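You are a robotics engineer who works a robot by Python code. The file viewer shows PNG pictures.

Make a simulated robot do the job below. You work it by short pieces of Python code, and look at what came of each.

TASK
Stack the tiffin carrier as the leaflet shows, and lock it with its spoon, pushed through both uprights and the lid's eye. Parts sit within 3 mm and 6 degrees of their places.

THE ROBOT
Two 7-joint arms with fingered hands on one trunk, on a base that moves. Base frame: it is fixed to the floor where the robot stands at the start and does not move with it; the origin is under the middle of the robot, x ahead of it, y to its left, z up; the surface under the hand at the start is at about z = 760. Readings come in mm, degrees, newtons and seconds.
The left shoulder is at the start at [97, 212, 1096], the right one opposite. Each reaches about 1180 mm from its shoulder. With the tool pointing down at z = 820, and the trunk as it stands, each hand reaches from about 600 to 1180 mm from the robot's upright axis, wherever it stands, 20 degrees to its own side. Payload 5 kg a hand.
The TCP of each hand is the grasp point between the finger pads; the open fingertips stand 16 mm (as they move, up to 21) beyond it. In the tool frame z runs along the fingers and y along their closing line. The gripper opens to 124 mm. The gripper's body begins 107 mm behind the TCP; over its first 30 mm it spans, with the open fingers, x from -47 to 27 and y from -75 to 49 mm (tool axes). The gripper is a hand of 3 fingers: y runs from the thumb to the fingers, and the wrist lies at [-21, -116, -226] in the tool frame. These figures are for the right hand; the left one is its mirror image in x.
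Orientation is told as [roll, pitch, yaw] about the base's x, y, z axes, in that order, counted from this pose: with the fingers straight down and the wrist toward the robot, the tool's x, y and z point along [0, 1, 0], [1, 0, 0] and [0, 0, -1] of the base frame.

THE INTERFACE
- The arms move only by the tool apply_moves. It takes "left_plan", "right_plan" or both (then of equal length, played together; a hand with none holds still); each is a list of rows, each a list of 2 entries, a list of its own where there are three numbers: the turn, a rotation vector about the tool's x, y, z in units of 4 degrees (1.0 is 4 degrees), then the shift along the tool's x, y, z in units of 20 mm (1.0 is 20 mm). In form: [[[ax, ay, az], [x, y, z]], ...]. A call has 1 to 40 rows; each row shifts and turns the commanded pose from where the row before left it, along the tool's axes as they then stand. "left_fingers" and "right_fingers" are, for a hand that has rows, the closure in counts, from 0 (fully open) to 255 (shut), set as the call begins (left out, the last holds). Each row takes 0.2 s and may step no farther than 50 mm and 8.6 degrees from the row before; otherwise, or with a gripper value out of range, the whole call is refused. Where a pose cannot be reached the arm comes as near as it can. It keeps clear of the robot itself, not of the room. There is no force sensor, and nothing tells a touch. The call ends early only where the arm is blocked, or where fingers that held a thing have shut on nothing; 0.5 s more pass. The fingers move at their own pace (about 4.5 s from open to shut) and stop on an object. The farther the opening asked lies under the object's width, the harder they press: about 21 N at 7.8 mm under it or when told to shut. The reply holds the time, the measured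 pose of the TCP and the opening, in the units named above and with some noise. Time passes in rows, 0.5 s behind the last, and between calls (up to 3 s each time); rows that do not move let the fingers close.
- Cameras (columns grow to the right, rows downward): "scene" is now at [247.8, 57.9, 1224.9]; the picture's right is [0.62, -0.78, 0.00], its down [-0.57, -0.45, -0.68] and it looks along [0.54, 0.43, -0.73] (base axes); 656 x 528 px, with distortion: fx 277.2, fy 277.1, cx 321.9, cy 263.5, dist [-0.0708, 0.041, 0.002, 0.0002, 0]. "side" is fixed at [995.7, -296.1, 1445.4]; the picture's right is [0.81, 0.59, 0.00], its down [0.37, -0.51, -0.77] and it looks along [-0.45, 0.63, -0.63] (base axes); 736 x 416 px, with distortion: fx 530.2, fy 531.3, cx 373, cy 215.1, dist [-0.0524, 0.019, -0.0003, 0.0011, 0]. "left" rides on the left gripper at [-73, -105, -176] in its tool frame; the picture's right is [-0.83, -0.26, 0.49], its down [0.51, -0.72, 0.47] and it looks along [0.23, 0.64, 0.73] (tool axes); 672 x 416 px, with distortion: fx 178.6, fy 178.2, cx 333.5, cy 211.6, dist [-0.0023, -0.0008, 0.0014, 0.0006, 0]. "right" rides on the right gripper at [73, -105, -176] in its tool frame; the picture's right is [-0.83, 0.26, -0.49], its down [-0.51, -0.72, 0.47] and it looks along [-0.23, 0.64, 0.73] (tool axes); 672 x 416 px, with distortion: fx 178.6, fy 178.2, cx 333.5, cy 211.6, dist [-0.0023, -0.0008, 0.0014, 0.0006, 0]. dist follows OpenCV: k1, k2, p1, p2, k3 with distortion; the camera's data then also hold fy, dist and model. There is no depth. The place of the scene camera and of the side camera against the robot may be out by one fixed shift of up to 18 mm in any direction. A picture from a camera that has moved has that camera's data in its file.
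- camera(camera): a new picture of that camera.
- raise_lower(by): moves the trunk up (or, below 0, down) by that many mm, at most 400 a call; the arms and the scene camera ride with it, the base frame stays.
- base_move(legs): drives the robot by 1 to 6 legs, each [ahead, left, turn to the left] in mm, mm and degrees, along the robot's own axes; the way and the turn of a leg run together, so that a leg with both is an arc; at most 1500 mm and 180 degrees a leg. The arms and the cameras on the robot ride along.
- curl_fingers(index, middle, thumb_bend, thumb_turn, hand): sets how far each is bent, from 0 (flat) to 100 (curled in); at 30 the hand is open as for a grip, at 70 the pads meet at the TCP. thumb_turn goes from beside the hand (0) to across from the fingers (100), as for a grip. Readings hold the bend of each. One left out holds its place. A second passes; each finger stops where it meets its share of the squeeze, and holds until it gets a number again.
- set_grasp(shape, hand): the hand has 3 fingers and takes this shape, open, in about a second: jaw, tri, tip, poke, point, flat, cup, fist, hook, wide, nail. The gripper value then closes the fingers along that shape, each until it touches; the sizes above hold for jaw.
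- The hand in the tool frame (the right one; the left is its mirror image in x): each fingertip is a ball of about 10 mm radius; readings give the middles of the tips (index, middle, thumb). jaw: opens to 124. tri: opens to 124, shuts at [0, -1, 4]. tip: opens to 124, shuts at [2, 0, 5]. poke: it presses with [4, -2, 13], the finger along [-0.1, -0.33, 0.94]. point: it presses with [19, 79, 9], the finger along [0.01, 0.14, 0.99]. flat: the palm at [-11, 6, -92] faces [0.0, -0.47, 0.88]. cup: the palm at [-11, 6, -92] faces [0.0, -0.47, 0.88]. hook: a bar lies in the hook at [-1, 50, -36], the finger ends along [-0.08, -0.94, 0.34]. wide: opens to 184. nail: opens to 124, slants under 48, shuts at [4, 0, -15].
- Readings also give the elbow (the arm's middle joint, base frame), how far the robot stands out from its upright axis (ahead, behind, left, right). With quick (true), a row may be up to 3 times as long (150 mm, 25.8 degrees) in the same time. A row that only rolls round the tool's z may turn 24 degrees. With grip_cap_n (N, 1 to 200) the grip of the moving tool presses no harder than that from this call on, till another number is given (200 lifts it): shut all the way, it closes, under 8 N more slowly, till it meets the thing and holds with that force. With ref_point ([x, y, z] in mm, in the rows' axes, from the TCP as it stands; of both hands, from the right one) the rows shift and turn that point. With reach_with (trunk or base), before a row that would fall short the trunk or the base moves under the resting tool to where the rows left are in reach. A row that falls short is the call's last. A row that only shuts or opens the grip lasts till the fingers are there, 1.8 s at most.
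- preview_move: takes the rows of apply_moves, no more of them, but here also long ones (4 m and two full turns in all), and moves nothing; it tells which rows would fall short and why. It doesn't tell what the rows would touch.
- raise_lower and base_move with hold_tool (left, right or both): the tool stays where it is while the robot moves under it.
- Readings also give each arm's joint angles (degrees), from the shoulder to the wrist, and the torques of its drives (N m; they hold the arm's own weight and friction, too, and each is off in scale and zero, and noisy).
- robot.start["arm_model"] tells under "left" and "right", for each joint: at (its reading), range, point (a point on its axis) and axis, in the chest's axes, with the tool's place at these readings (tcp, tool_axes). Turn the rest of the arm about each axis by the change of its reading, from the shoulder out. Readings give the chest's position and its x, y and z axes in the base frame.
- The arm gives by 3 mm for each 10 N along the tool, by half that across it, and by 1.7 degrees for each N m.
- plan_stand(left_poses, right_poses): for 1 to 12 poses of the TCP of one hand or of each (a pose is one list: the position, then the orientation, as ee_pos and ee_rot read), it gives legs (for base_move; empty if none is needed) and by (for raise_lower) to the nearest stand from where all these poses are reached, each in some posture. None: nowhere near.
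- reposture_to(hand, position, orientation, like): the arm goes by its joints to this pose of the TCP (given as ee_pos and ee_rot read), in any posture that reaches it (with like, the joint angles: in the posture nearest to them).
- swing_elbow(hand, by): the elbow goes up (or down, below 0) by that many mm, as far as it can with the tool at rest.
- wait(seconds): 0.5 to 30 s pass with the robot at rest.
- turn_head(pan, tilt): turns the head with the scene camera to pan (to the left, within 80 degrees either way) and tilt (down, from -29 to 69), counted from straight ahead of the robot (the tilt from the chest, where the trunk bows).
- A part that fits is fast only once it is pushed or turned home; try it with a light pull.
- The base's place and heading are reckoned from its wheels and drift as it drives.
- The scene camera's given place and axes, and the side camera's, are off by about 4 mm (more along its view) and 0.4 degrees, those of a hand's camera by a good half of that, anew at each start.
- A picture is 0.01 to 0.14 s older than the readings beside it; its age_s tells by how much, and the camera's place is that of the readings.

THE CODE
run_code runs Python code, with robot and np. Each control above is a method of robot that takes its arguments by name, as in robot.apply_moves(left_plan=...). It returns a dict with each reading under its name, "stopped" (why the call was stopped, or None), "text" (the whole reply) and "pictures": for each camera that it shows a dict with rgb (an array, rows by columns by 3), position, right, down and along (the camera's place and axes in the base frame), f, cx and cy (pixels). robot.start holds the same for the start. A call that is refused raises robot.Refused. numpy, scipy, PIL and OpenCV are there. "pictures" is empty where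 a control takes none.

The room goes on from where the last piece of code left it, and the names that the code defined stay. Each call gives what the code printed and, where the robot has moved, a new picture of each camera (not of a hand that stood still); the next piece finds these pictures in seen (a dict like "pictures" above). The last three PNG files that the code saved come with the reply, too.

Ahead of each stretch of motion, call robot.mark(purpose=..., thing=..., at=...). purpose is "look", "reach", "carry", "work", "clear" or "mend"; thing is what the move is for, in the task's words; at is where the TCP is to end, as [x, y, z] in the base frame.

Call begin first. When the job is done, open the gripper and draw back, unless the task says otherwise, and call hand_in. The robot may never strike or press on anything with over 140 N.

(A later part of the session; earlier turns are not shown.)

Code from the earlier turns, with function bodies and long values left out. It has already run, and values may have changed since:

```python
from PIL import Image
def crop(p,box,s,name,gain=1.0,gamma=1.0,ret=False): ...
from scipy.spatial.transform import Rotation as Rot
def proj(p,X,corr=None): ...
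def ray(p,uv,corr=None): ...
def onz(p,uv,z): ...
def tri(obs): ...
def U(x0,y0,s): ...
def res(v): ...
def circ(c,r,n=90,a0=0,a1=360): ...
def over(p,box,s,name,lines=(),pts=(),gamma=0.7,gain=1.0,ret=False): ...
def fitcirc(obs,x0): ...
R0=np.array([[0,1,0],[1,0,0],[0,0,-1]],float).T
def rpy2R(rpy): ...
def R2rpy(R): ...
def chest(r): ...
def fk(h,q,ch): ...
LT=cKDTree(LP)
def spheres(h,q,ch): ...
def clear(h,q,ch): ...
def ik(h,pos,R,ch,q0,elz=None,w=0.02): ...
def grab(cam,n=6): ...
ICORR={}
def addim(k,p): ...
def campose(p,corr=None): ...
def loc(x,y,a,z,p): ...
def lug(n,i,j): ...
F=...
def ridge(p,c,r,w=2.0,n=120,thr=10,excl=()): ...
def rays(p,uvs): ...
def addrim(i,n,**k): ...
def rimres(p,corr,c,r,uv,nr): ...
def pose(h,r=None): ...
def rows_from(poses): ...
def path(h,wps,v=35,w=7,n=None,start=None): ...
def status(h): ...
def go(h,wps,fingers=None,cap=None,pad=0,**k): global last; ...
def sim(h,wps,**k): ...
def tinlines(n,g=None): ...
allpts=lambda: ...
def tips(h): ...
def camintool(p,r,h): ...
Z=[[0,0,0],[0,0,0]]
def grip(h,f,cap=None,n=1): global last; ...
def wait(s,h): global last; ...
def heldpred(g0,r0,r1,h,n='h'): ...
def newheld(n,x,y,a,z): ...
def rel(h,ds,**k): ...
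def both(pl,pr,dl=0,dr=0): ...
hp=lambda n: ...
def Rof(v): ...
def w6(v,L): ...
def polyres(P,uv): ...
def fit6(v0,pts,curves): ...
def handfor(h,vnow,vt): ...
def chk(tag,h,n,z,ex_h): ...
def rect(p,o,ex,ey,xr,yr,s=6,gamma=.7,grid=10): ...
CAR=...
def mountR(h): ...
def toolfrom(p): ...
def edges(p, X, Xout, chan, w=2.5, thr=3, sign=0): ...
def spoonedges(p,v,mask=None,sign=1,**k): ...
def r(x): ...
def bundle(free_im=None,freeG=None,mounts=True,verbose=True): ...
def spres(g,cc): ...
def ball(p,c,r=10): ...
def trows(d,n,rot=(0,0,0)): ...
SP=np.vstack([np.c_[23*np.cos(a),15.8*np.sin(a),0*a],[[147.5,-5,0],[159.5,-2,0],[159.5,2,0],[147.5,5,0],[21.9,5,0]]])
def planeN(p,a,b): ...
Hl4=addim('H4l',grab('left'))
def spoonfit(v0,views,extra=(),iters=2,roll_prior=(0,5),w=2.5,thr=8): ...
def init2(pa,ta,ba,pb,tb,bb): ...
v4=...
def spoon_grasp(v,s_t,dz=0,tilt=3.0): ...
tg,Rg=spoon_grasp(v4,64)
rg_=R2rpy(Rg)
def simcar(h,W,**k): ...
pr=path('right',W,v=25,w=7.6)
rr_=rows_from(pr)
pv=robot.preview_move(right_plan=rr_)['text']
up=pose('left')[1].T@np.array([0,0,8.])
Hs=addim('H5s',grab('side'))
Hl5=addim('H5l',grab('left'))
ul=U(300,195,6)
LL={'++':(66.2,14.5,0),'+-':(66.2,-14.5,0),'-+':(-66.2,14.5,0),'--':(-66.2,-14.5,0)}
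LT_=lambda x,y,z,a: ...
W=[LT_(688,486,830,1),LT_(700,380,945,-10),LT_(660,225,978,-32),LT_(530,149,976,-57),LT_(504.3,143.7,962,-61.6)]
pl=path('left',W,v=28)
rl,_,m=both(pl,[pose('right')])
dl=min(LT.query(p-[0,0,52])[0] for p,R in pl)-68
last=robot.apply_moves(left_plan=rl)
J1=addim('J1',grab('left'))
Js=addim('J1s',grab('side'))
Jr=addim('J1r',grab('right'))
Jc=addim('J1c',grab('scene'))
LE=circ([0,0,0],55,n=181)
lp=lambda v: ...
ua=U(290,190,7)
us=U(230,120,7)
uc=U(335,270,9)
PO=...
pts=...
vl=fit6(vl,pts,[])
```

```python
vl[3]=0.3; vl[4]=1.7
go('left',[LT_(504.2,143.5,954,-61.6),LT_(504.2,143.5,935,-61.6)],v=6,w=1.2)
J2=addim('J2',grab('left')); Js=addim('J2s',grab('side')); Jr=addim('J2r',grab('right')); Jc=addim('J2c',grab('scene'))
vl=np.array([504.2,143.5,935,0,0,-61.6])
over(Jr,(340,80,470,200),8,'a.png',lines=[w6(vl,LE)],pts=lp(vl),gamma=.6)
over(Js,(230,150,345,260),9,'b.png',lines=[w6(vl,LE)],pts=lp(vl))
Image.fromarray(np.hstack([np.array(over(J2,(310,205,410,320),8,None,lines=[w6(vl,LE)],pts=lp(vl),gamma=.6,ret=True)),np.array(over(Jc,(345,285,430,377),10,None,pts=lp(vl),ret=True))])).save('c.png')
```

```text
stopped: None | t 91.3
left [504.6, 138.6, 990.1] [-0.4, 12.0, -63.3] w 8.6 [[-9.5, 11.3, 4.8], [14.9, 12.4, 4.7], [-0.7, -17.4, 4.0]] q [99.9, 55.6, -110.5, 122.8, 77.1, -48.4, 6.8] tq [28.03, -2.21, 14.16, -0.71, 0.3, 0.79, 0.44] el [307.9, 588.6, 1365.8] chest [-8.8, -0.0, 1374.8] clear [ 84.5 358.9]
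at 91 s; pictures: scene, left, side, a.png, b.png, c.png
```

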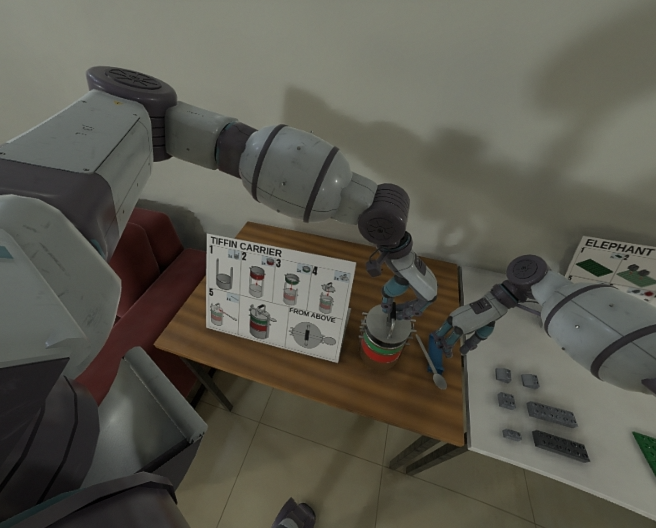

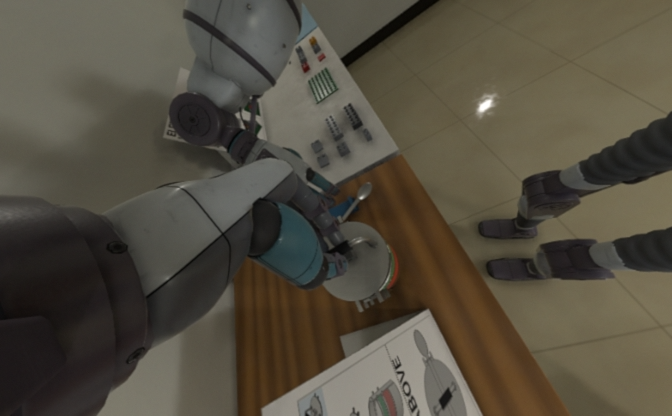

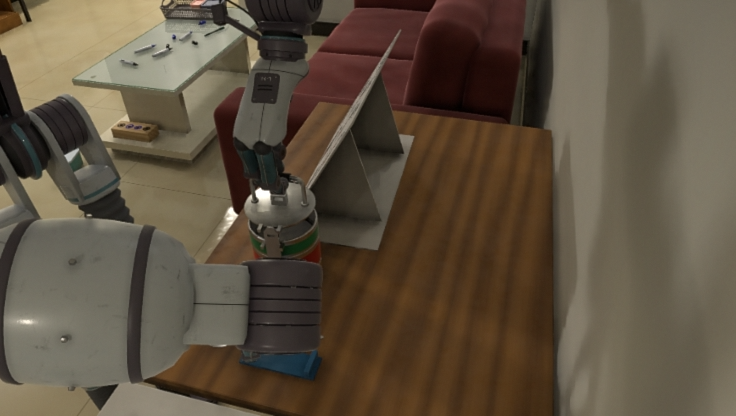

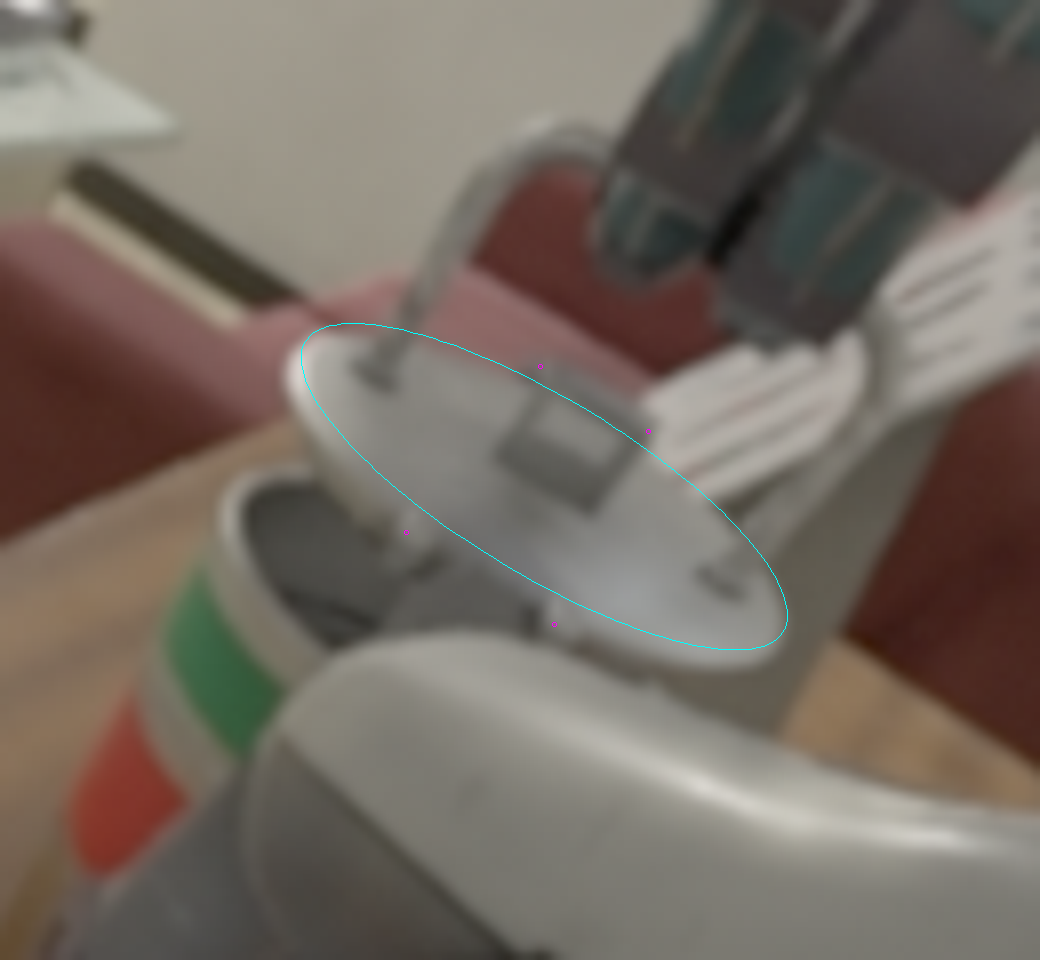

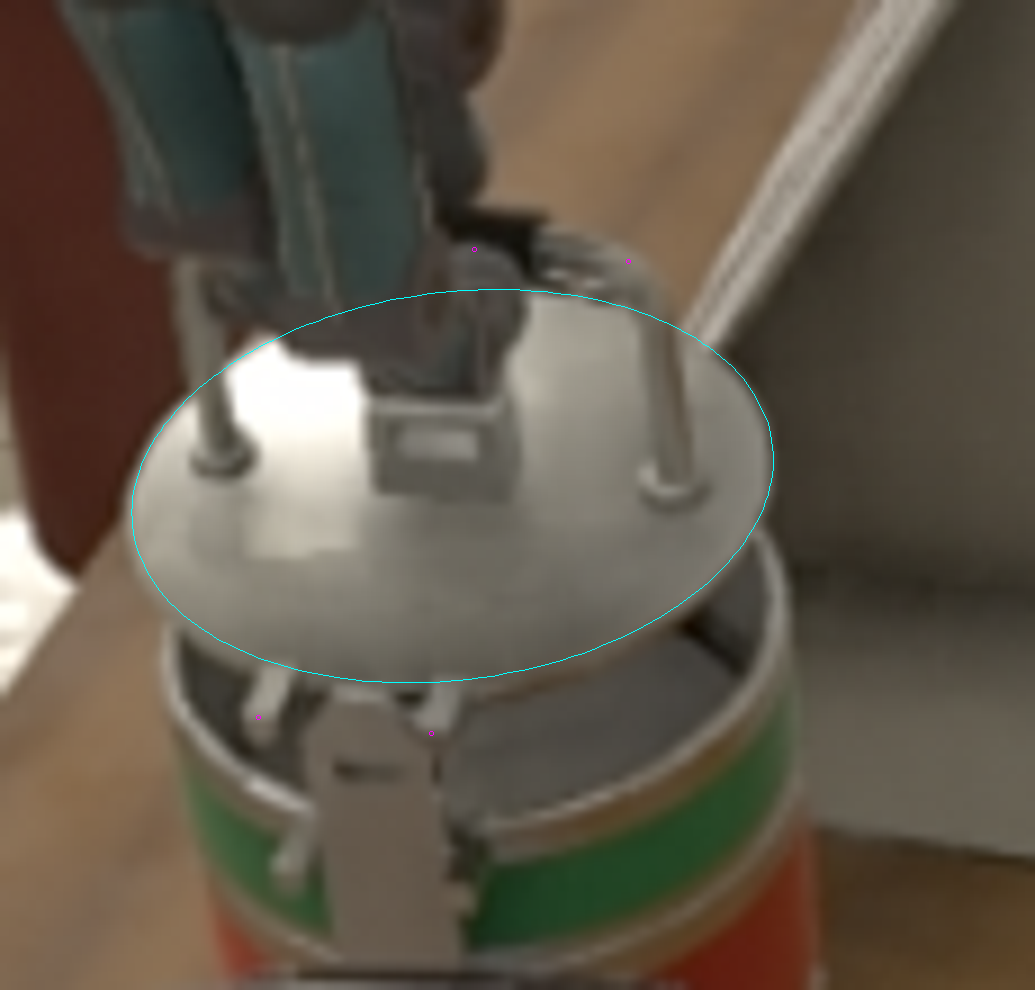

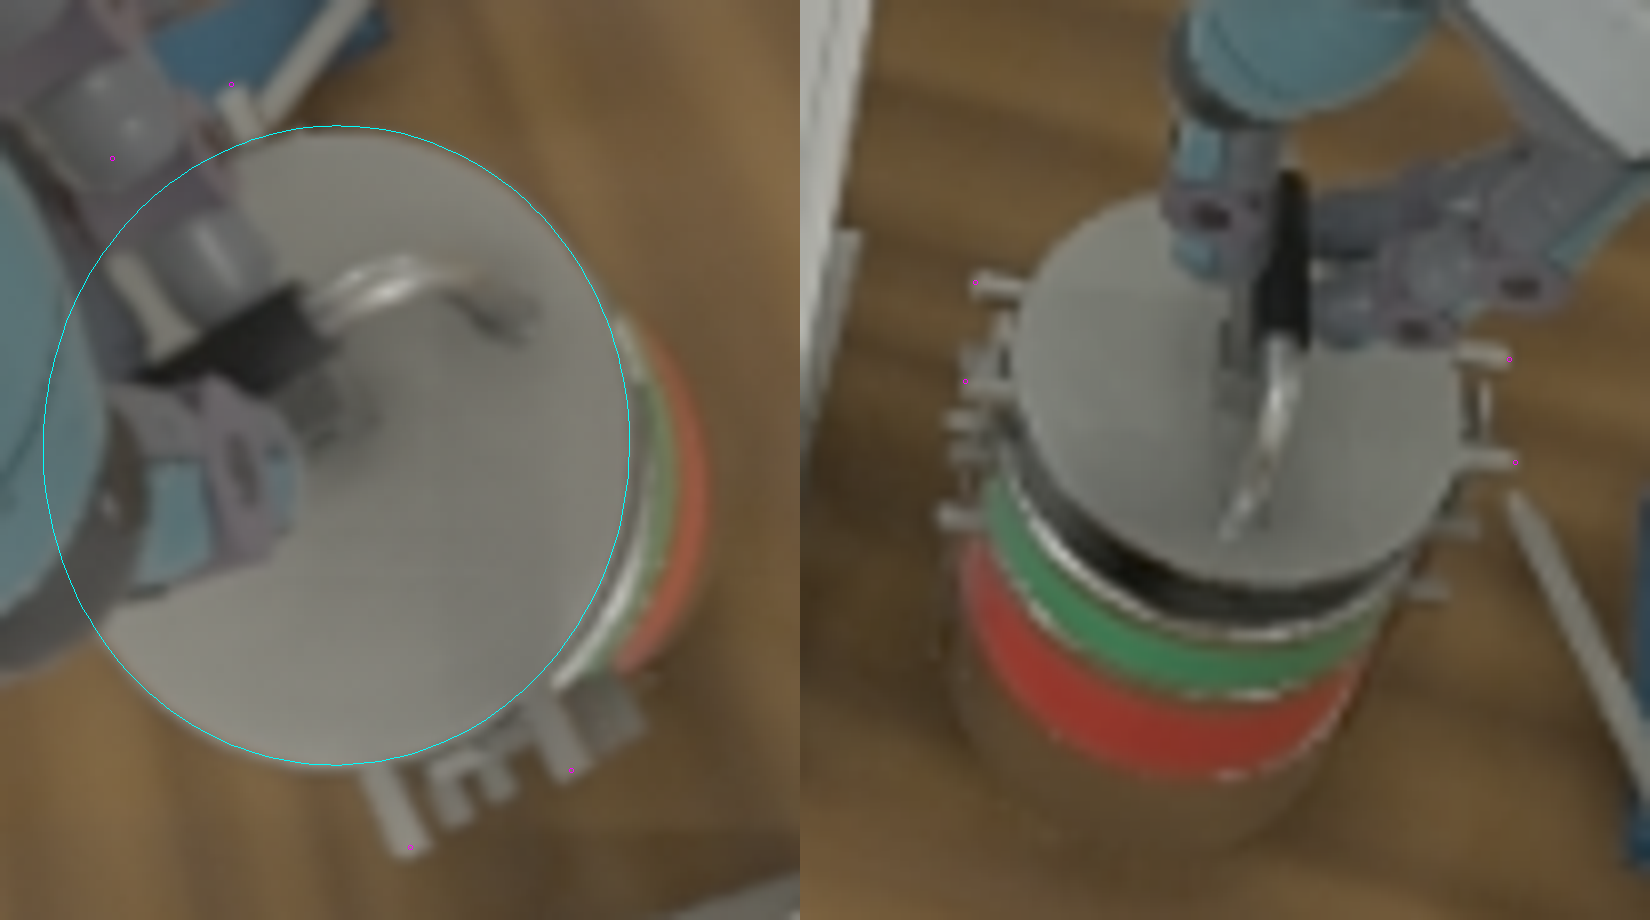

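```python
rel('left',[[0.1,-0.3,-27.5]],v=5)
def shots(tag): return [addim(tag+s,grab(c)) for s,c in zip(['l','s','r','c'],['left','side','right','scene'])]
J3,Js,Jr,Jc=shots('J3')
vl=np.array([504.2,143.5,908,0,0,-61.6])
over(Jr,(340,80,470,200),8,'a.png',lines=[w6(vl,LE)],pts=lp(vl),gamma=.6)
over(Js,(230,150,345,270),9,'b.png',pts=lp(vl))
Image.fromarray(np.hstack([np.array(over(J3,(310,205,410,320),8,None,lines=[w6(vl,LE)],pts=lp(vl),gamma=.6,ret=True)),np.array(over(Jc,(345,285,430,377),10,None,pts=lp(vl),ret=True))])).save('c.png')
```

```text
stopped: None | t 93.0
left [505.6, 136.6, 962.1] [-0.3, 12.0, -63.3] w 8.6 [[-9.5, 11.3, 4.8], [15.2, 10.9, 3.7], [0.0, -17.4, 4.7]] q [97.3, 54.9, -110.9, 121.5, 74.5, -46.8, 7.2] tq [27.32, -1.62, 13.63, 0.44, 0.41, 0.69, 0.5] el [314.9, 583.4, 1354.3] chest [-8.8, 0.2, 1374.7] clear [ 73.  357.5]
at 93 s; pictures: scene, left, side, a.png, b.png, c.png
```

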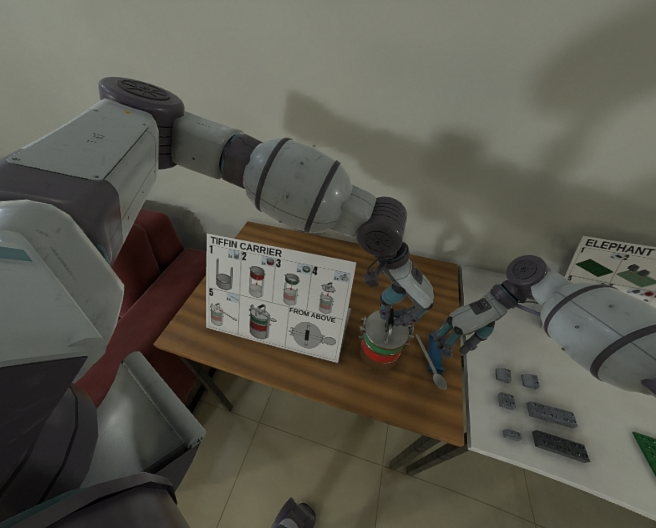

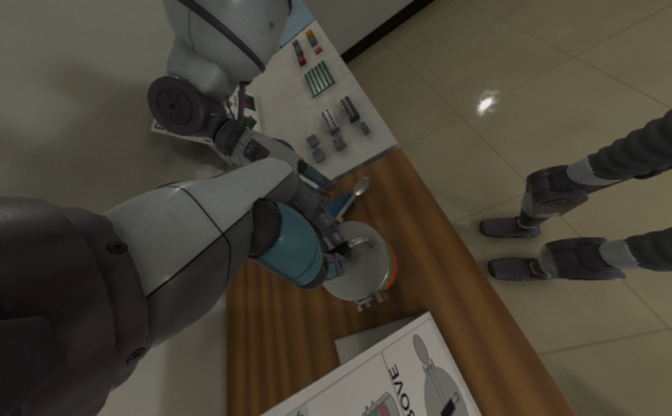

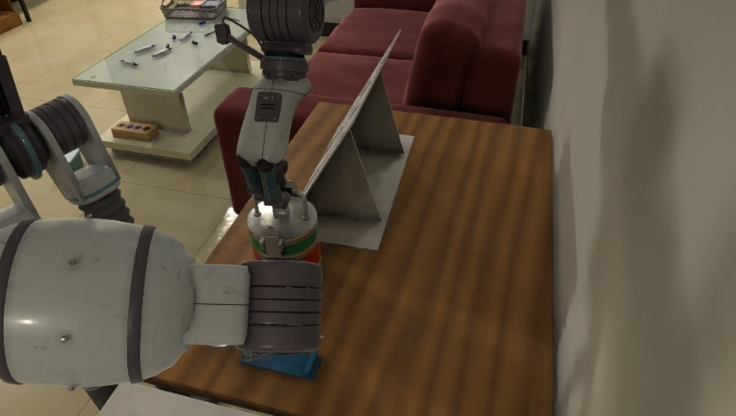

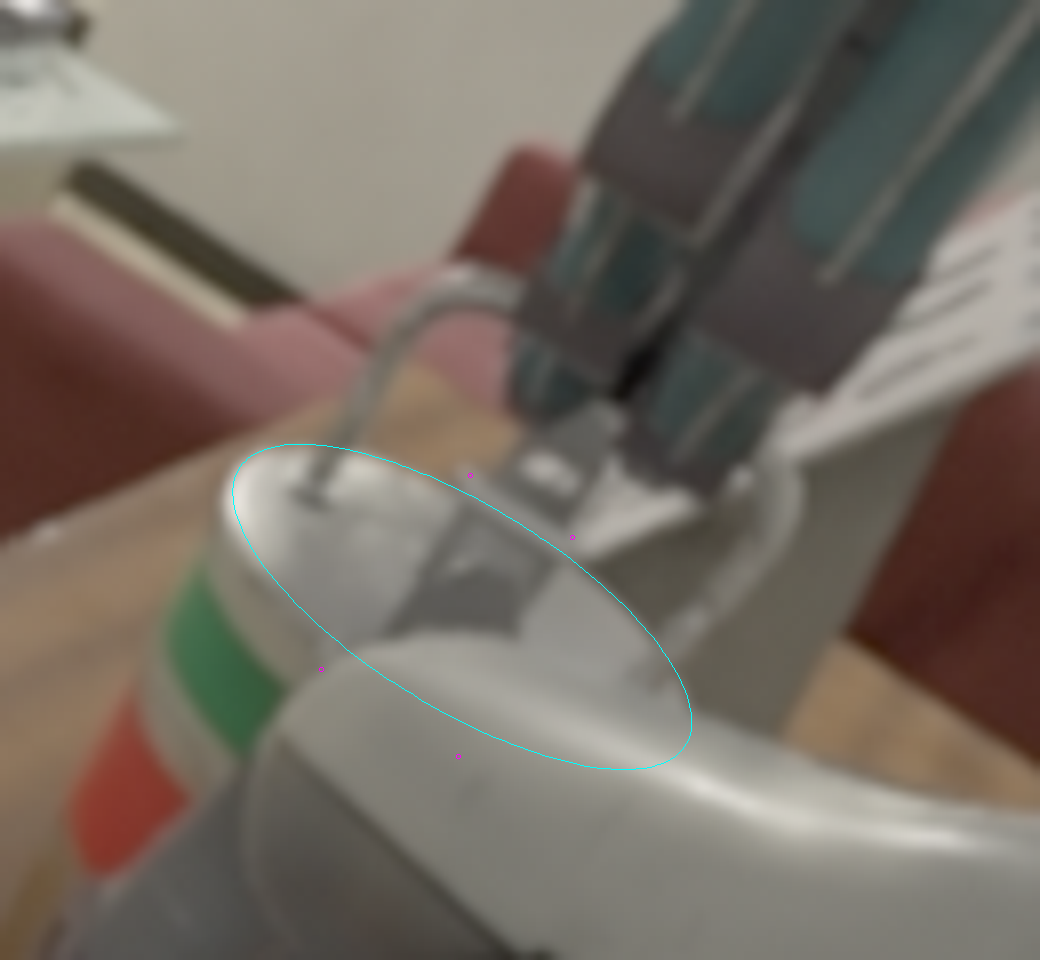

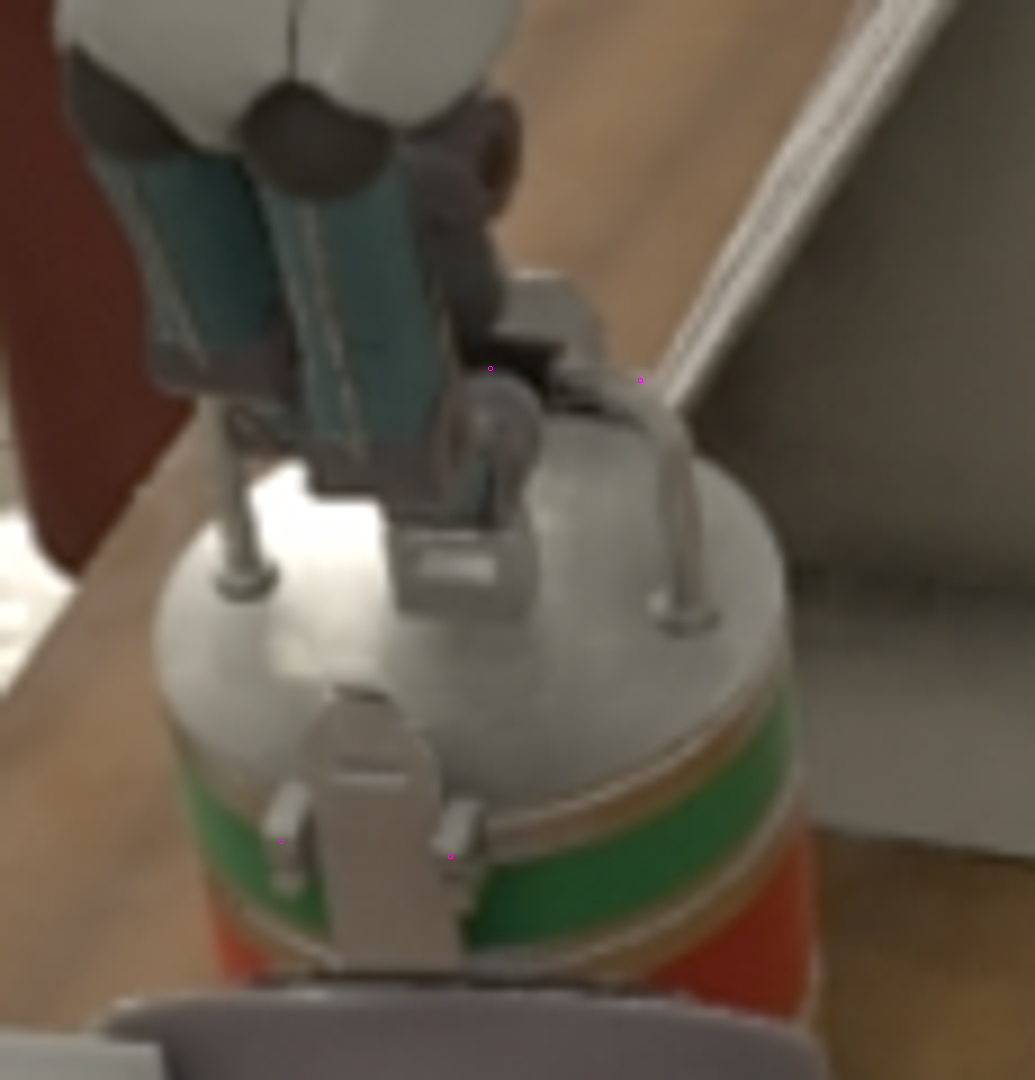

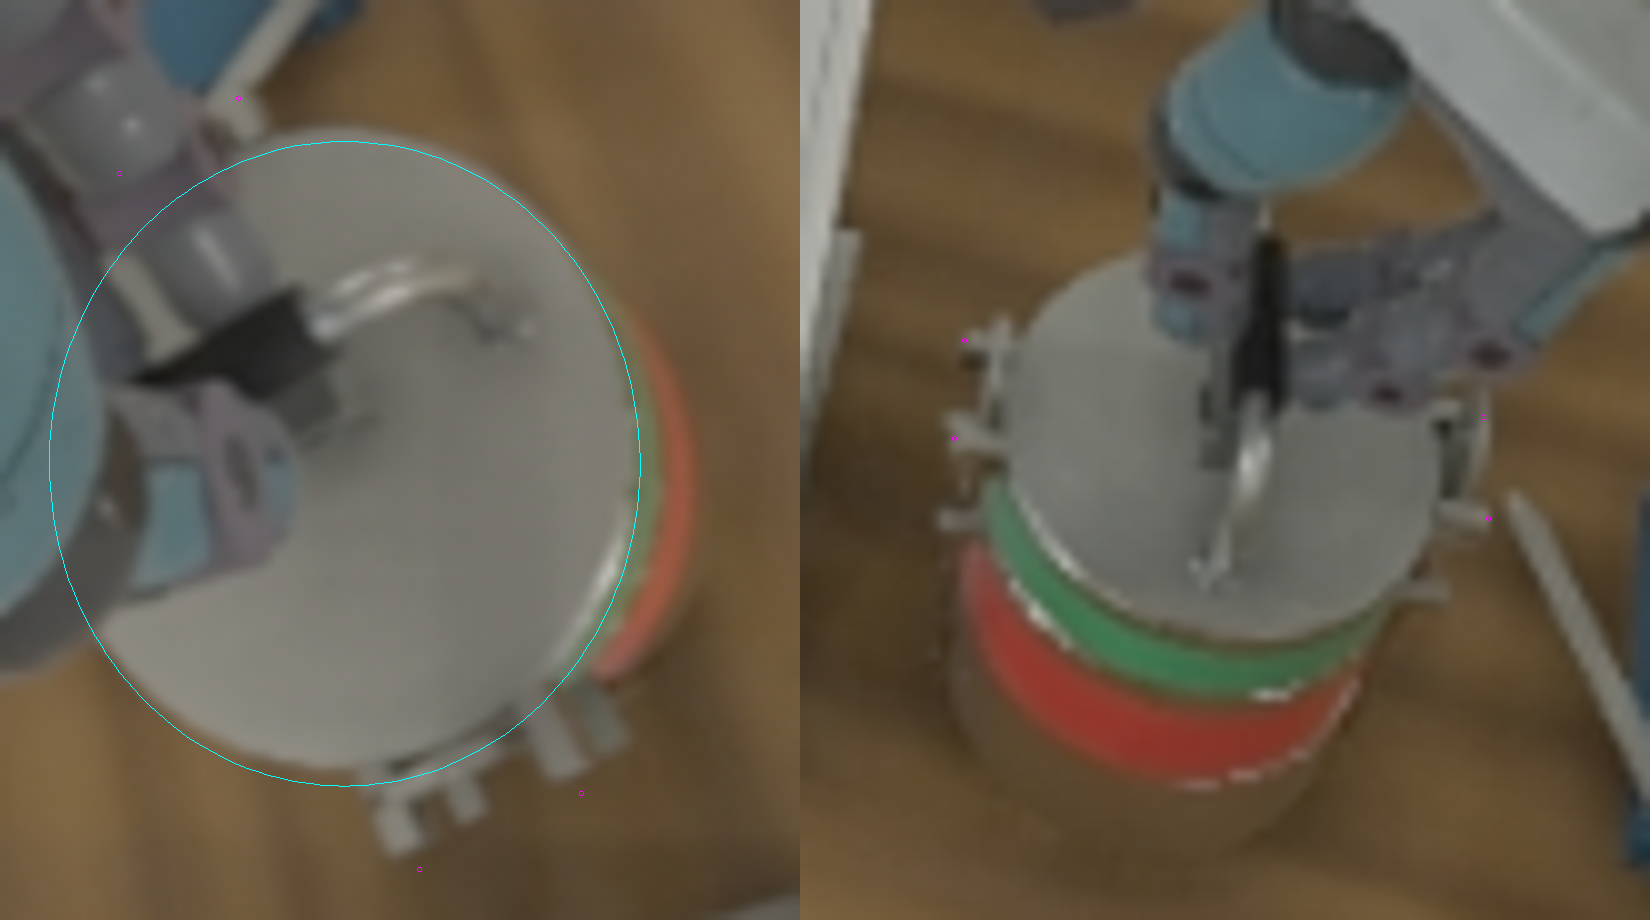

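```python
robot.mark(purpose="work",thing="lid",at=[505,136.5,960])
rel('left',[[-0.4,-0.2,-2.2]],n=2)
s1=grab('side')
robot.mark(purpose="clear",thing="lid",at=[505,136.5,1010])
grip('left',185)
J4,Js4,Jr4,Jc4=shots('J4')
Image.fromarray(np.hstack([np.array(crop(p,(240,175,330,265),6,None,gamma=.7,ret=True)) for p in (Js,s1,Js4)])).save('a.png')
Image.fromarray(np.hstack([np.array(crop(p,(350,115,440,190),9,None,gamma=.7,ret=True)) for p in (Jr,Jr4)])).save('b.png')
```

```text
stopped: None | t 93.6
left [505.4, 137.4, 961.4] [-0.3, 12.0, -63.3] w 9.0 [[-9.5, 11.3, 4.8], [15.2, 10.9, 3.7], [0.0, -17.4, 4.7]] q [97.2, 54.8, -110.9, 121.4, 74.5, -46.8, 7.1] tq [25.74, -1.61, 11.9, -0.41, 0.11, 0.37, 0.39] el [311.3, 579.7, 1355.1] chest [-10.0, -0.5, 1375.0] clear [ 74.  358.6]
stopped: None | t 95.0
left [505.4, 137.1, 959.1] [-0.3, 12.0, -63.3] w 33.0 [[-9.6, 25.9, 5.5], [15.3, 27.1, 4.2], [0.2, -27.8, 4.5]] q [97.1, 54.8, -111.0, 121.5, 74.2, -46.7, 7.2] tq [29.03, -0.09, 13.84, 0.52, 0.25, 0.65, 0.45] el [314.5, 584.6, 1351.0] chest [-8.6, -1.0, 1375.3] clear [ 73.9 358.3]
at 95 s; pictures: scene, left, side, a.png, b.png
```

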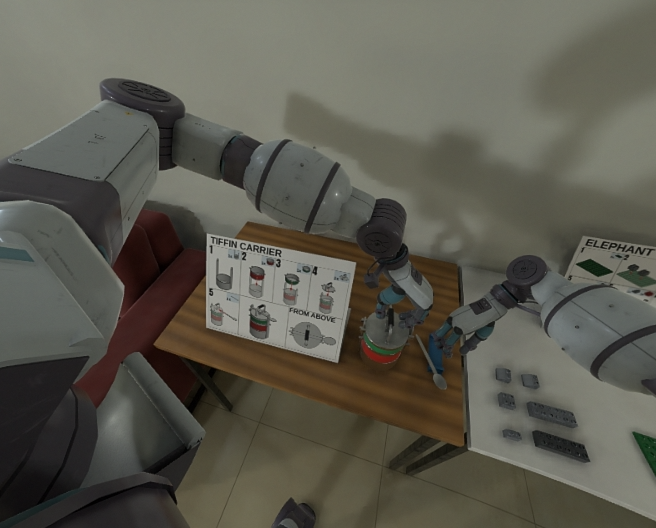

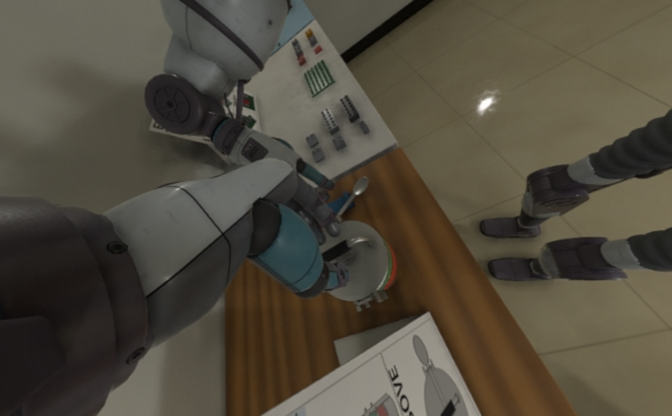

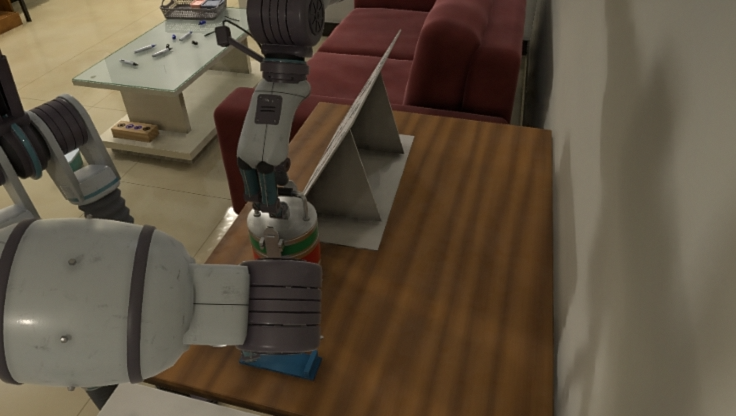

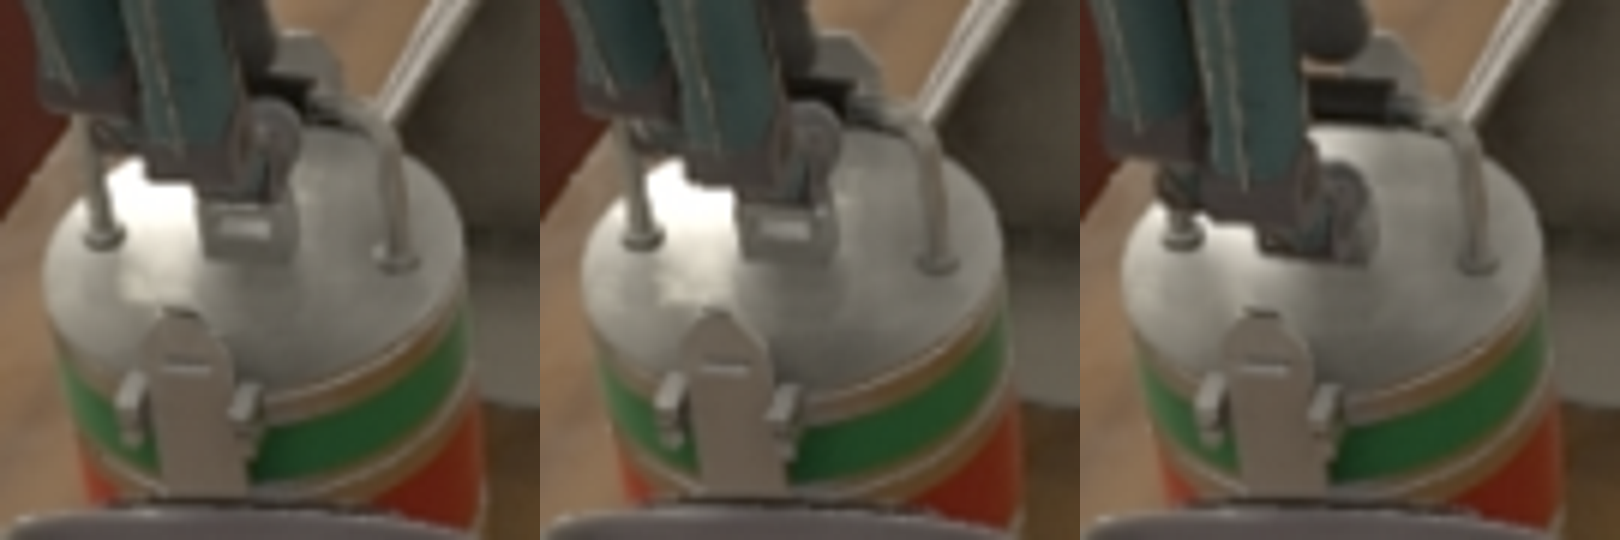

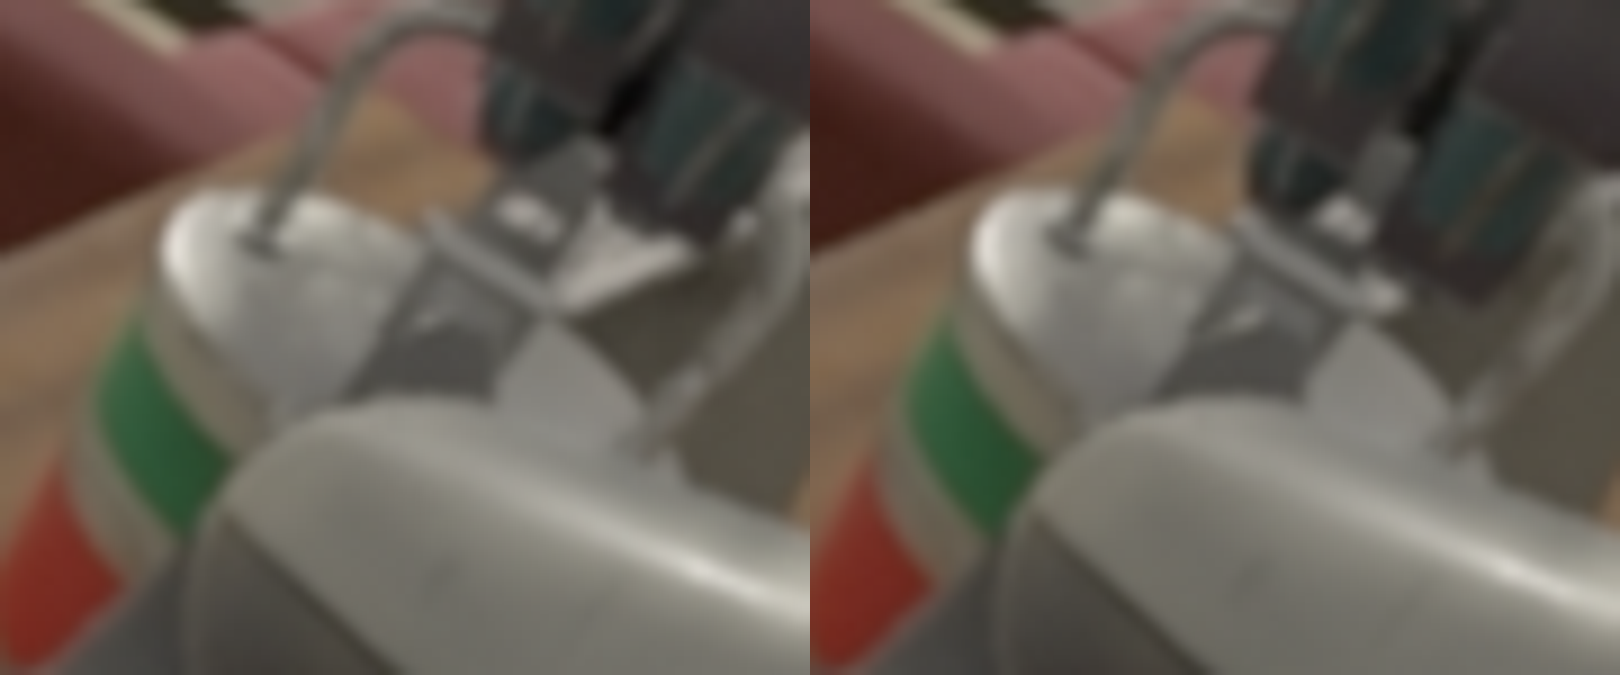

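```python
CC=np.array([504.3,143.5]); CA=118.5
aX=np.array([np.cos(np.radians(CA)),np.sin(np.radians(CA)),0]); aL=np.array([aX[1],-aX[0],0])
C0=np.r_[CC,920.]
CAR=np.vstack([CAR,[C0+aL*s+[0,0,38] for s in range(-40,41,10)]])
ch=chest(last); RS=[]
q=np.array(last['right_joint angles'])
Wr=[[*tg,*rg_],[590,-25,850,*rg_],[*(C0-aX*175+[0,0,4]),0,-3,CA+90],[*(C0-aX*88+[0,0,4]),0,-3,CA+90],[*(C0-aX*200+[0,0,4]),0,-3,CA+90]]
for p,R in path('right',Wr):
    q,e=ik('right',p,R,ch,q); RS.append(spheres('right',q,ch)); 
    if e>0.5 or len(RS)%4==0: print(round(e,1),q,fk('right',q,ch)[2][3])
RS=np.vstack(RS)
HS=np.array([(-73,-105,-176,25),(21,-116,-226,58),(21,-80,-175,45),(12,-45,-135,42),(8,-5,-105,38),(4,35,-70,32),(4,40,-20,30),(0,0,0,30),(0,-35,-30,18),(0,-55,-80,22)],float)
Rm,tm=mountR('left'); TG=np.array([C0-aX*60,C0-aX*110,C0,C0+aX*58,[564,16,781]]); rng=np.random.default_rng(0); out=[]
pL,RL=pose('left')
N=150000; rp=np.c_[rng.uniform(-70,70,N),rng.uniform(-70,20,N),rng.uniform(-40,130,N)]
Rr=Rot.from_euler('xyz',rp,degrees=True).as_matrix()@R0
az=np.radians(rng.uniform(232,265,N)); el=np.radians(rng.uniform(5,22,N)); ds=rng.uniform(120,280,N)
cam=TG[0]+ds[:,None]*np.c_[np.cos(az)*np.cos(el),np.sin(az)*np.cos(el),np.sin(el)]; tcp=cam-Rr@tm; Rc=Rr@Rm
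Y=np.einsum('nkj,nji->nki',TG[None]-cam[:,None],Rc); u=333.5+178.6*Y[...,0]/Y[...,2]; v=211.6+178*Y[...,1]/Y[...,2]
vis=(Y[...,2]>0)&(u>25)&(u<645)&(v>25)&(v<390)&((u>375)|(v<140))
for i in np.where(vis.all(1))[0]:
    s=tcp[i]+HS[:,:3]@Rr[i].T
    c=min((s[:,2]-HS[:,3]).min()-762,(np.linalg.norm(s[:,None]-CAR[None],axis=2)-HS[:,3:]).min(),(LT.query(s)[0]-HS[:,3]).min(),s[1,0]-230)
    if c<30: continue
    c=min(c,(np.linalg.norm(s[:,None]-RS[None,:,:3],axis=2)-HS[:,3:]-RS[None,:,3]).min())
    if c<25: continue
    ang=np.degrees(Rot.from_matrix(RL.T@Rr[i]).magnitude()); out.append([178/Y[i,0,2],ang,c,*tcp[i],*rp[i],np.degrees(az[i]),np.degrees(el[i]),u[i,0],v[i,0],*s[1]])
out=np.array(out); print(len(out))
if len(out): print(np.array2string(out[np.argsort(out[:,1]/150-out[:,0])][:14],precision=2,max_line_width=200))
```

```text
0.0 [ 69.2  19.5 -87.1  66.7 109.4 -82.7 -90.6] [ 414.9 -338.8 1145.9]
0.0 [ 74.6  22.5 -86.   70.8 111.3 -90.5 -93.6] [ 428.  -362.7 1188.2]
0.0 [  78.3   18.9  -88.7   71.7  108.  -101.3 -112.3] [ 446.3 -333.7 1210.6]
0.0 [  81.2   16.2  -92.    74.3  102.8 -108.9 -132.6] [ 458.2 -311.8 1229.2]
0.0 [  81.6   10.3  -93.5   76.8  100.9 -110.7 -137.7] [ 466.3 -263.1 1229.3]
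0.0 [  82.8   15.6  -94.    75.6   99.3 -111.7 -144.5] [ 462.8 -306.6 1240.4]
834
[[   1.38  144.9    33.09  376.03  100.4   830.14    1.83   -8.91   81.04  232.9    21.55  435.61   76.88  339.09  -45.33 1035.98]
 [   1.45  162.91   29.99  360.34   40.82  825.65    0.45   -5.6    99.45  243.33   21.59  467.95   49.77  363.94  -98.   1039.41]
 [   1.27  143.17   39.68  368.96  102.43  853.62    7.37  -13.22   78.75  235.78   21.95  431.97   88.92  344.85  -60.79 1047.92]
 [   1.46  173.21   25.2   353.29   55.83  838.27   -6.58  -20.46  110.1   246.21   16.01  514.08   89.44  373.41 -135.2  1005.84]
 [   1.41  168.     36.67  361.96   57.79  832.23   -7.21  -11.31  104.38  240.52   21.93  498.2    92.59  353.37 -106.7  1026.76]
 [   1.25  144.73   35.19  375.33   75.93  827.19    0.59   -6.     81.02  235.18   21.34  418.56   74.11  335.19  -58.44 1040.04]
 [   1.23  148.     50.95  365.3    94.92  844.37    0.4   -15.58   83.7   233.98   19.17  448.78   91.22  327.08  -74.38 1031.05]
 [   1.18  144.16   33.8   367.64   94.17  870.75   13.79  -17.64   78.57  242.78   19.59  420.95   95.78  365.08  -87.5  1049.54]
 [   1.35  169.35   47.09  341.92   55.46  843.51   -6.45  -21.82  106.1   242.28   15.    515.94   88.19  350.25 -140.17 1006.7 ]
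 [   0.98  113.96   30.39  371.81   45.03  835.02   15.22    7.93   52.64  236.97   19.79  297.34   77.53  351.86  -45.49 1072.47]
 [   1.32  165.81   44.4   345.03   35.9   836.4    -2.03  -12.65  102.18  242.61   18.48  491.24   62.83  350.98 -129.05 1030.65]
 [   1.23  152.99   44.15  362.86  100.22  855.72    1.18  -26.84   87.82  238.89   12.77  458.41  101.41  338.71 -104.73 1005.35]
 [   0.93  108.84   33.69  413.66  143.27  996.67   58.08  -15.22   28.28  232.48   20.8   405.88  134.52  368.96  -85.98 1098.73]
 [   1.36  174.86   32.14  373.22   63.76  827.29  -16.73  -16.49  112.01  242.75   17.9   505.34  123.08  358.35 -126.65  996.1 ]]
at 95 s; pictures: none, as the robot has not moved
```

```python
OB=[372,72,832,4,-4,72]
WL=[[503,137,1005,0,12,-63],[450,115,1020,0,6,-20],[385,82,960,2,0,45],OB]
o=simcar('left',WL,v=25,w=7); print(o[::2]); print(o[-1])
pl=path('left',WL,v=25,w=7); Rg2=Rg.copy()
pr=path('right',[[*(tg-Rg[:,2]*45),*rg_],[*(tg-Rg[:,2]*24),*rg_]],v=10,w=1)
rl,rr_,m=both(pl,pr,dr=len(pl)-len(pr))
q=o[-1,2:9]; s=spheres('left',q,ch); sc=campose(Jc4)[1]
for T in TG:
    d=(T-sc)/np.linalg.norm(T-sc); print('scene occl',(np.linalg.norm(np.cross(s[:,:3]-sc,d),axis=1)-s[:,3]).min().round(0))
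Ro=rpy2R(OB[3:]); cam=np.array(OB[:3])+Ro@tm; Y=(TG-cam)@(Ro@Rm); print(cam,333.5+178.6*Y[:,0]/Y[:,2],211.6+178*Y[:,1]/Y[:,2],178/Y[:,2])
print('to right sweep',(np.linalg.norm(s[:,None,:3]-RS[None,:,:3],axis=2)-s[:,None,3]-RS[None,:,3]).min())
print(robot.preview_move(left_plan=rl,right_plan=rr_)['text'])
```

```text
[[   0.     8.3   97.1   54.9 -111.   121.5   74.1  -46.7    7.3 1350.6  -63.3]
 [   0.    30.5   99.1   55.6 -110.1  122.8   76.1  -48.5    7.2 1361.7  -63.2]
 [   0.    59.4  100.4   57.6 -108.4  127.6   71.4  -51.1   19.7 1369.2  -55.4]
 [   0.    65.1   98.    58.9 -106.5  133.    59.3  -55.4   41.4 1358.5  -41.6]
 [   0.    67.2   95.1   58.6 -104.5  138.    48.8  -63.2   61.8 1345.2  -27.9]
 [   0.    61.3   92.1   56.2 -103.2  141.9   41.4  -74.1   80.2 1330.   -14.1]
 [   2.2   50.4   87.9   51.6 -101.2  144.    37.4  -87.4   96.2 1304.2   -0.3]
 [   5.4   35.6   80.1   45.9  -96.2  144.    35.4 -102.5  109.1 1253.9   13.6]
 [   0.    22.9   75.4   40.2  -95.3  143.4   35.  -115.   123.6 1215.    27.4]
 [   0.    16.1   86.7   31.9 -109.5  139.9   47.5 -115.   149.8 1272.    41.2]
 [   0.    23.5   87.4   25.7 -114.5  134.1   56.1 -115.   167.2 1269.9   54.7]
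 [   9.6   12.5   81.6   24.5 -114.   127.1   56.9 -115.   172.  1226.1   64.3]
 [  20.3   15.6   75.6   24.8 -111.6  121.2   55.3 -115.   172.  1183.8   70.8]]
[  22.    16.6   74.4   24.8 -111.   120.    55.  -115.   172.  1175.6   72. ]
rows 25 min[-errL,-errR,arms,Lleaf,Lwall,Rleaf,Rwall,Lup,Rup] [-22.   -0.   32.5  73.4 333.4 153.6 250.7 121.2 168.9] [  74.4   24.8 -111.   120.    55.  -115.   172. ] [ 70.   19.2 -87.   67.7 109.7 -83.1 -89.3]
scene occl -32.0
scene occl -5.0
scene occl -54.0
scene occl -74.0
scene occl -22.0
[417.1 -65.1 994.4] [390.2 457.7 339.6 307.  503.3] [ 72.7  40.8  96.6 112.  172.4] [1.1 1.4 0.9 0.7 0.9]
to right sweep 41.87283005905577
left hand would fall short: row 12, 13, 14 (row 12: joint 4 at its end (1 is at the shoulder); short by 5.0 mm and 3.0 degrees; another posture of the arm reaches the last pose; with reach_with the robot looks for a place from which the rows are in reach)
left fingertips at the last pose, as now bent (base frame): [[387.0, 95.0, 828.0], [365.0, 104.0, 831.0], [362.0, 47.0, 826.0]]
right fingertips at the last pose, as now bent (base frame): [[546.0, 27.0, 807.0], [563.0, 44.0, 802.0], [585.0, 0.0, 803.0]]
at 95 s; pictures: scene, side
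```

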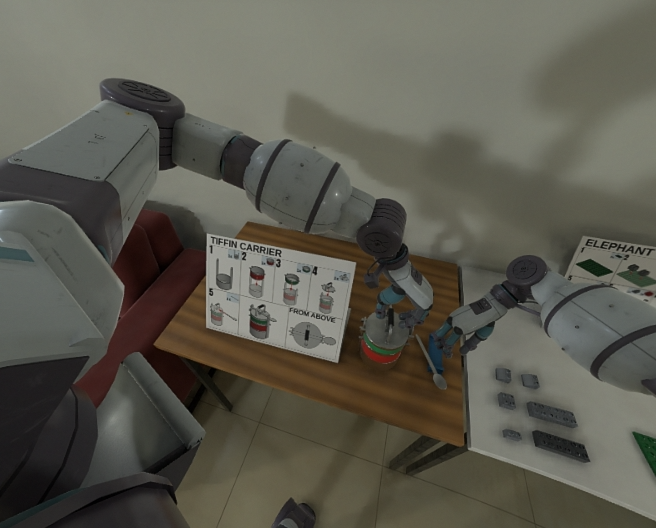

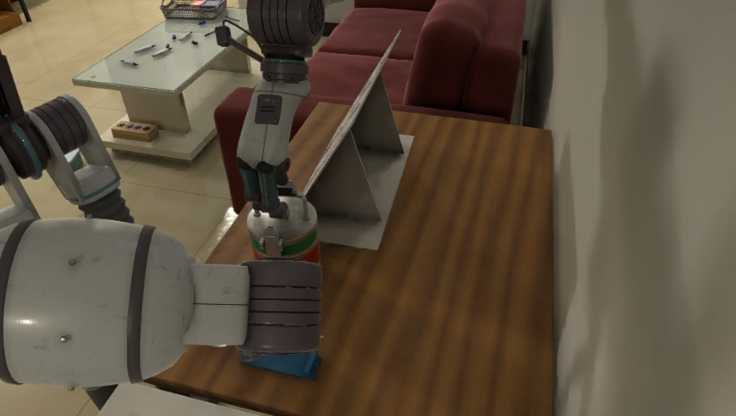

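```python
tgL,RgL=spoon_grasp(v4,66,tilt=1.5); rL=R2rpy(RgL); rL[2]-=360; print(tgL,rL)
WL=[[508,135,1005,0,12,-65],[570,60,1010,2,8,-130],[600,-15,920,8,0,-195],[*(tgL-RgL[:,2]*50),*rL],[*tgL,*rL],[*(tgL-RgL[:,2]*50),*rL],[*(C0-aX*175+[0,0,4]),0,-1.5,CA-270],[*(C0-aX*82+[0,0,4]),0,-1.5,CA-270],[*(C0-aX*200+[0,0,4]),0,-1.5,CA-270]]
o=simcar('left',WL,v=25,w=7); print(o[::2])
for elz in (1100,1200,1300,1400):
    q,e=ik('left',tgL,RgL,ch,np.array([90,10,-120,70,100,-100,-160.]),elz=elz,w=0.005); print(round(e,1),q,fk('left',q,ch)[2][3],clear('left',q,ch))
```

```text
[565.4  17.1 784.9] [  11.3   -3.  -224.8]
[[   0.     8.3   97.1   54.9 -111.   121.5   74.1  -46.7    7.3 1350.6  -63.3]
 [   0.    30.9   99.1   55.4 -110.1  122.6   76.6  -48.4    6.4 1361.9  -63.7]
 [   0.    58.4  100.7   53.7 -108.5  120.5   84.8  -49.6   -6.7 1371.6  -73. ]
 [   0.    69.    99.5   50.5 -106.5  116.    94.1  -51.2  -25.9 1366.6  -86.9]
 [   0.    77.2   97.8   47.  -104.   111.2  102.   -55.1  -43.9 1357.9 -100.8]
 [   0.    87.    96.2   43.3 -101.6  106.2  108.1  -60.6  -60.2 1348.4 -114.7]
 [   0.    92.8   94.9   39.3  -99.7  101.4  112.4  -67.   -74.9 1339.9 -128.6]
 [   0.    94.7   93.6   34.9  -98.5   96.4  115.2  -73.5  -88.7 1330.1 -142.5]
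 [   0.    90.9   92.    30.   -98.    90.6  116.6  -79.8 -102.4 1316.1 -156.3]
 [   0.    82.5   90.2   24.8  -98.3   84.3  116.7  -86.1 -116.  1300.2 -170. ]
 [   0.    69.9   88.6   19.8  -99.3   78.1  115.6  -92.1 -129.7 1284.9  176.2]
 [   0.    52.3   87.3   15.8 -101.3   73.3  112.9  -97.4 -143.3 1272.2  162.4]
 [   0.    22.3   86.4   14.2 -104.1   72.1  108.9 -101.  -156.  1262.6  148.6]
 [   0.    -9.3   84.9   13.5 -107.6   72.3  103.8 -102.  -167.  1248.2  136.3]
 [   0.    -8.2   81.7   12.  -109.2   69.4  101.5  -99.6 -169.2 1221.4  135.2]
 [   0.   -11.5   83.1   12.7 -108.7   70.9  102.3 -100.7 -168.6 1233.1  135.2]
 [   0.    -1.6   85.4   14.7 -106.3   73.2  106.4 -101.4 -160.9 1253.8  142.8]
 [   0.    19.3   85.9   16.5 -104.    74.   110.9  -98.8 -148.6 1259.4  156.6]
 [   0.    42.4   86.1   18.3 -102.2   75.   114.6  -94.9 -136.3 1262.9  170.4]
 [   0.    65.7   86.3   20.2 -100.8   76.4  117.5  -90.  -124.1 1266.1 -175.8]
 [   0.    88.7   86.5   22.2 -100.    78.2  119.5  -84.4 -111.9 1269.6 -162. ]
 [   0.    93.6   86.8   25.1  -99.7   81.5  120.4  -79.3 -102.4 1273.6 -151.5]
 [   0.    54.4   87.    31.  -100.4   87.8  119.6  -78.5 -102.3 1278.5 -151.5]
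 [   0.    46.1   87.    32.5 -100.6   89.3  119.3  -78.3 -102.4 1279.9 -151.5]
 [   0.    82.5   86.9   26.7  -99.9   83.2  120.2  -79.1 -102.3 1274.9 -151.5]
 [   0.   118.8   86.7   21.7  -99.3   77.5  120.8  -80.  -102.7 1271.  -151.5]]
0.0 [  65.5   12.9  -82.8   68.1   78.1 -115.  -169.8] [ 410.3  282.8 1116. ] (np.float64(66.98992687852753), np.float64(259.15387126879875))
0.0 [  78.7   11.9 -106.1   68.1   98.  -101.  -169.3] [ 454.3  275.6 1200.2] (np.float64(95.5246011619023), np.float64(259.1484055608855))
0.2 [  87.7    7.9 -122.9   68.1  112.4  -90.9 -172. ] [ 476.6  246.5 1261.2] (np.float64(129.30071167691528), np.float64(259.26652930151624))
0.5 [  87.9    7.8 -123.3   68.2  112.8  -90.7 -172. ] [ 477.   245.7 1263. ] (np.float64(130.34277587934463), np.float64(259.5607094089693))
at 95 s; pictures: none, as the robot has not moved
```

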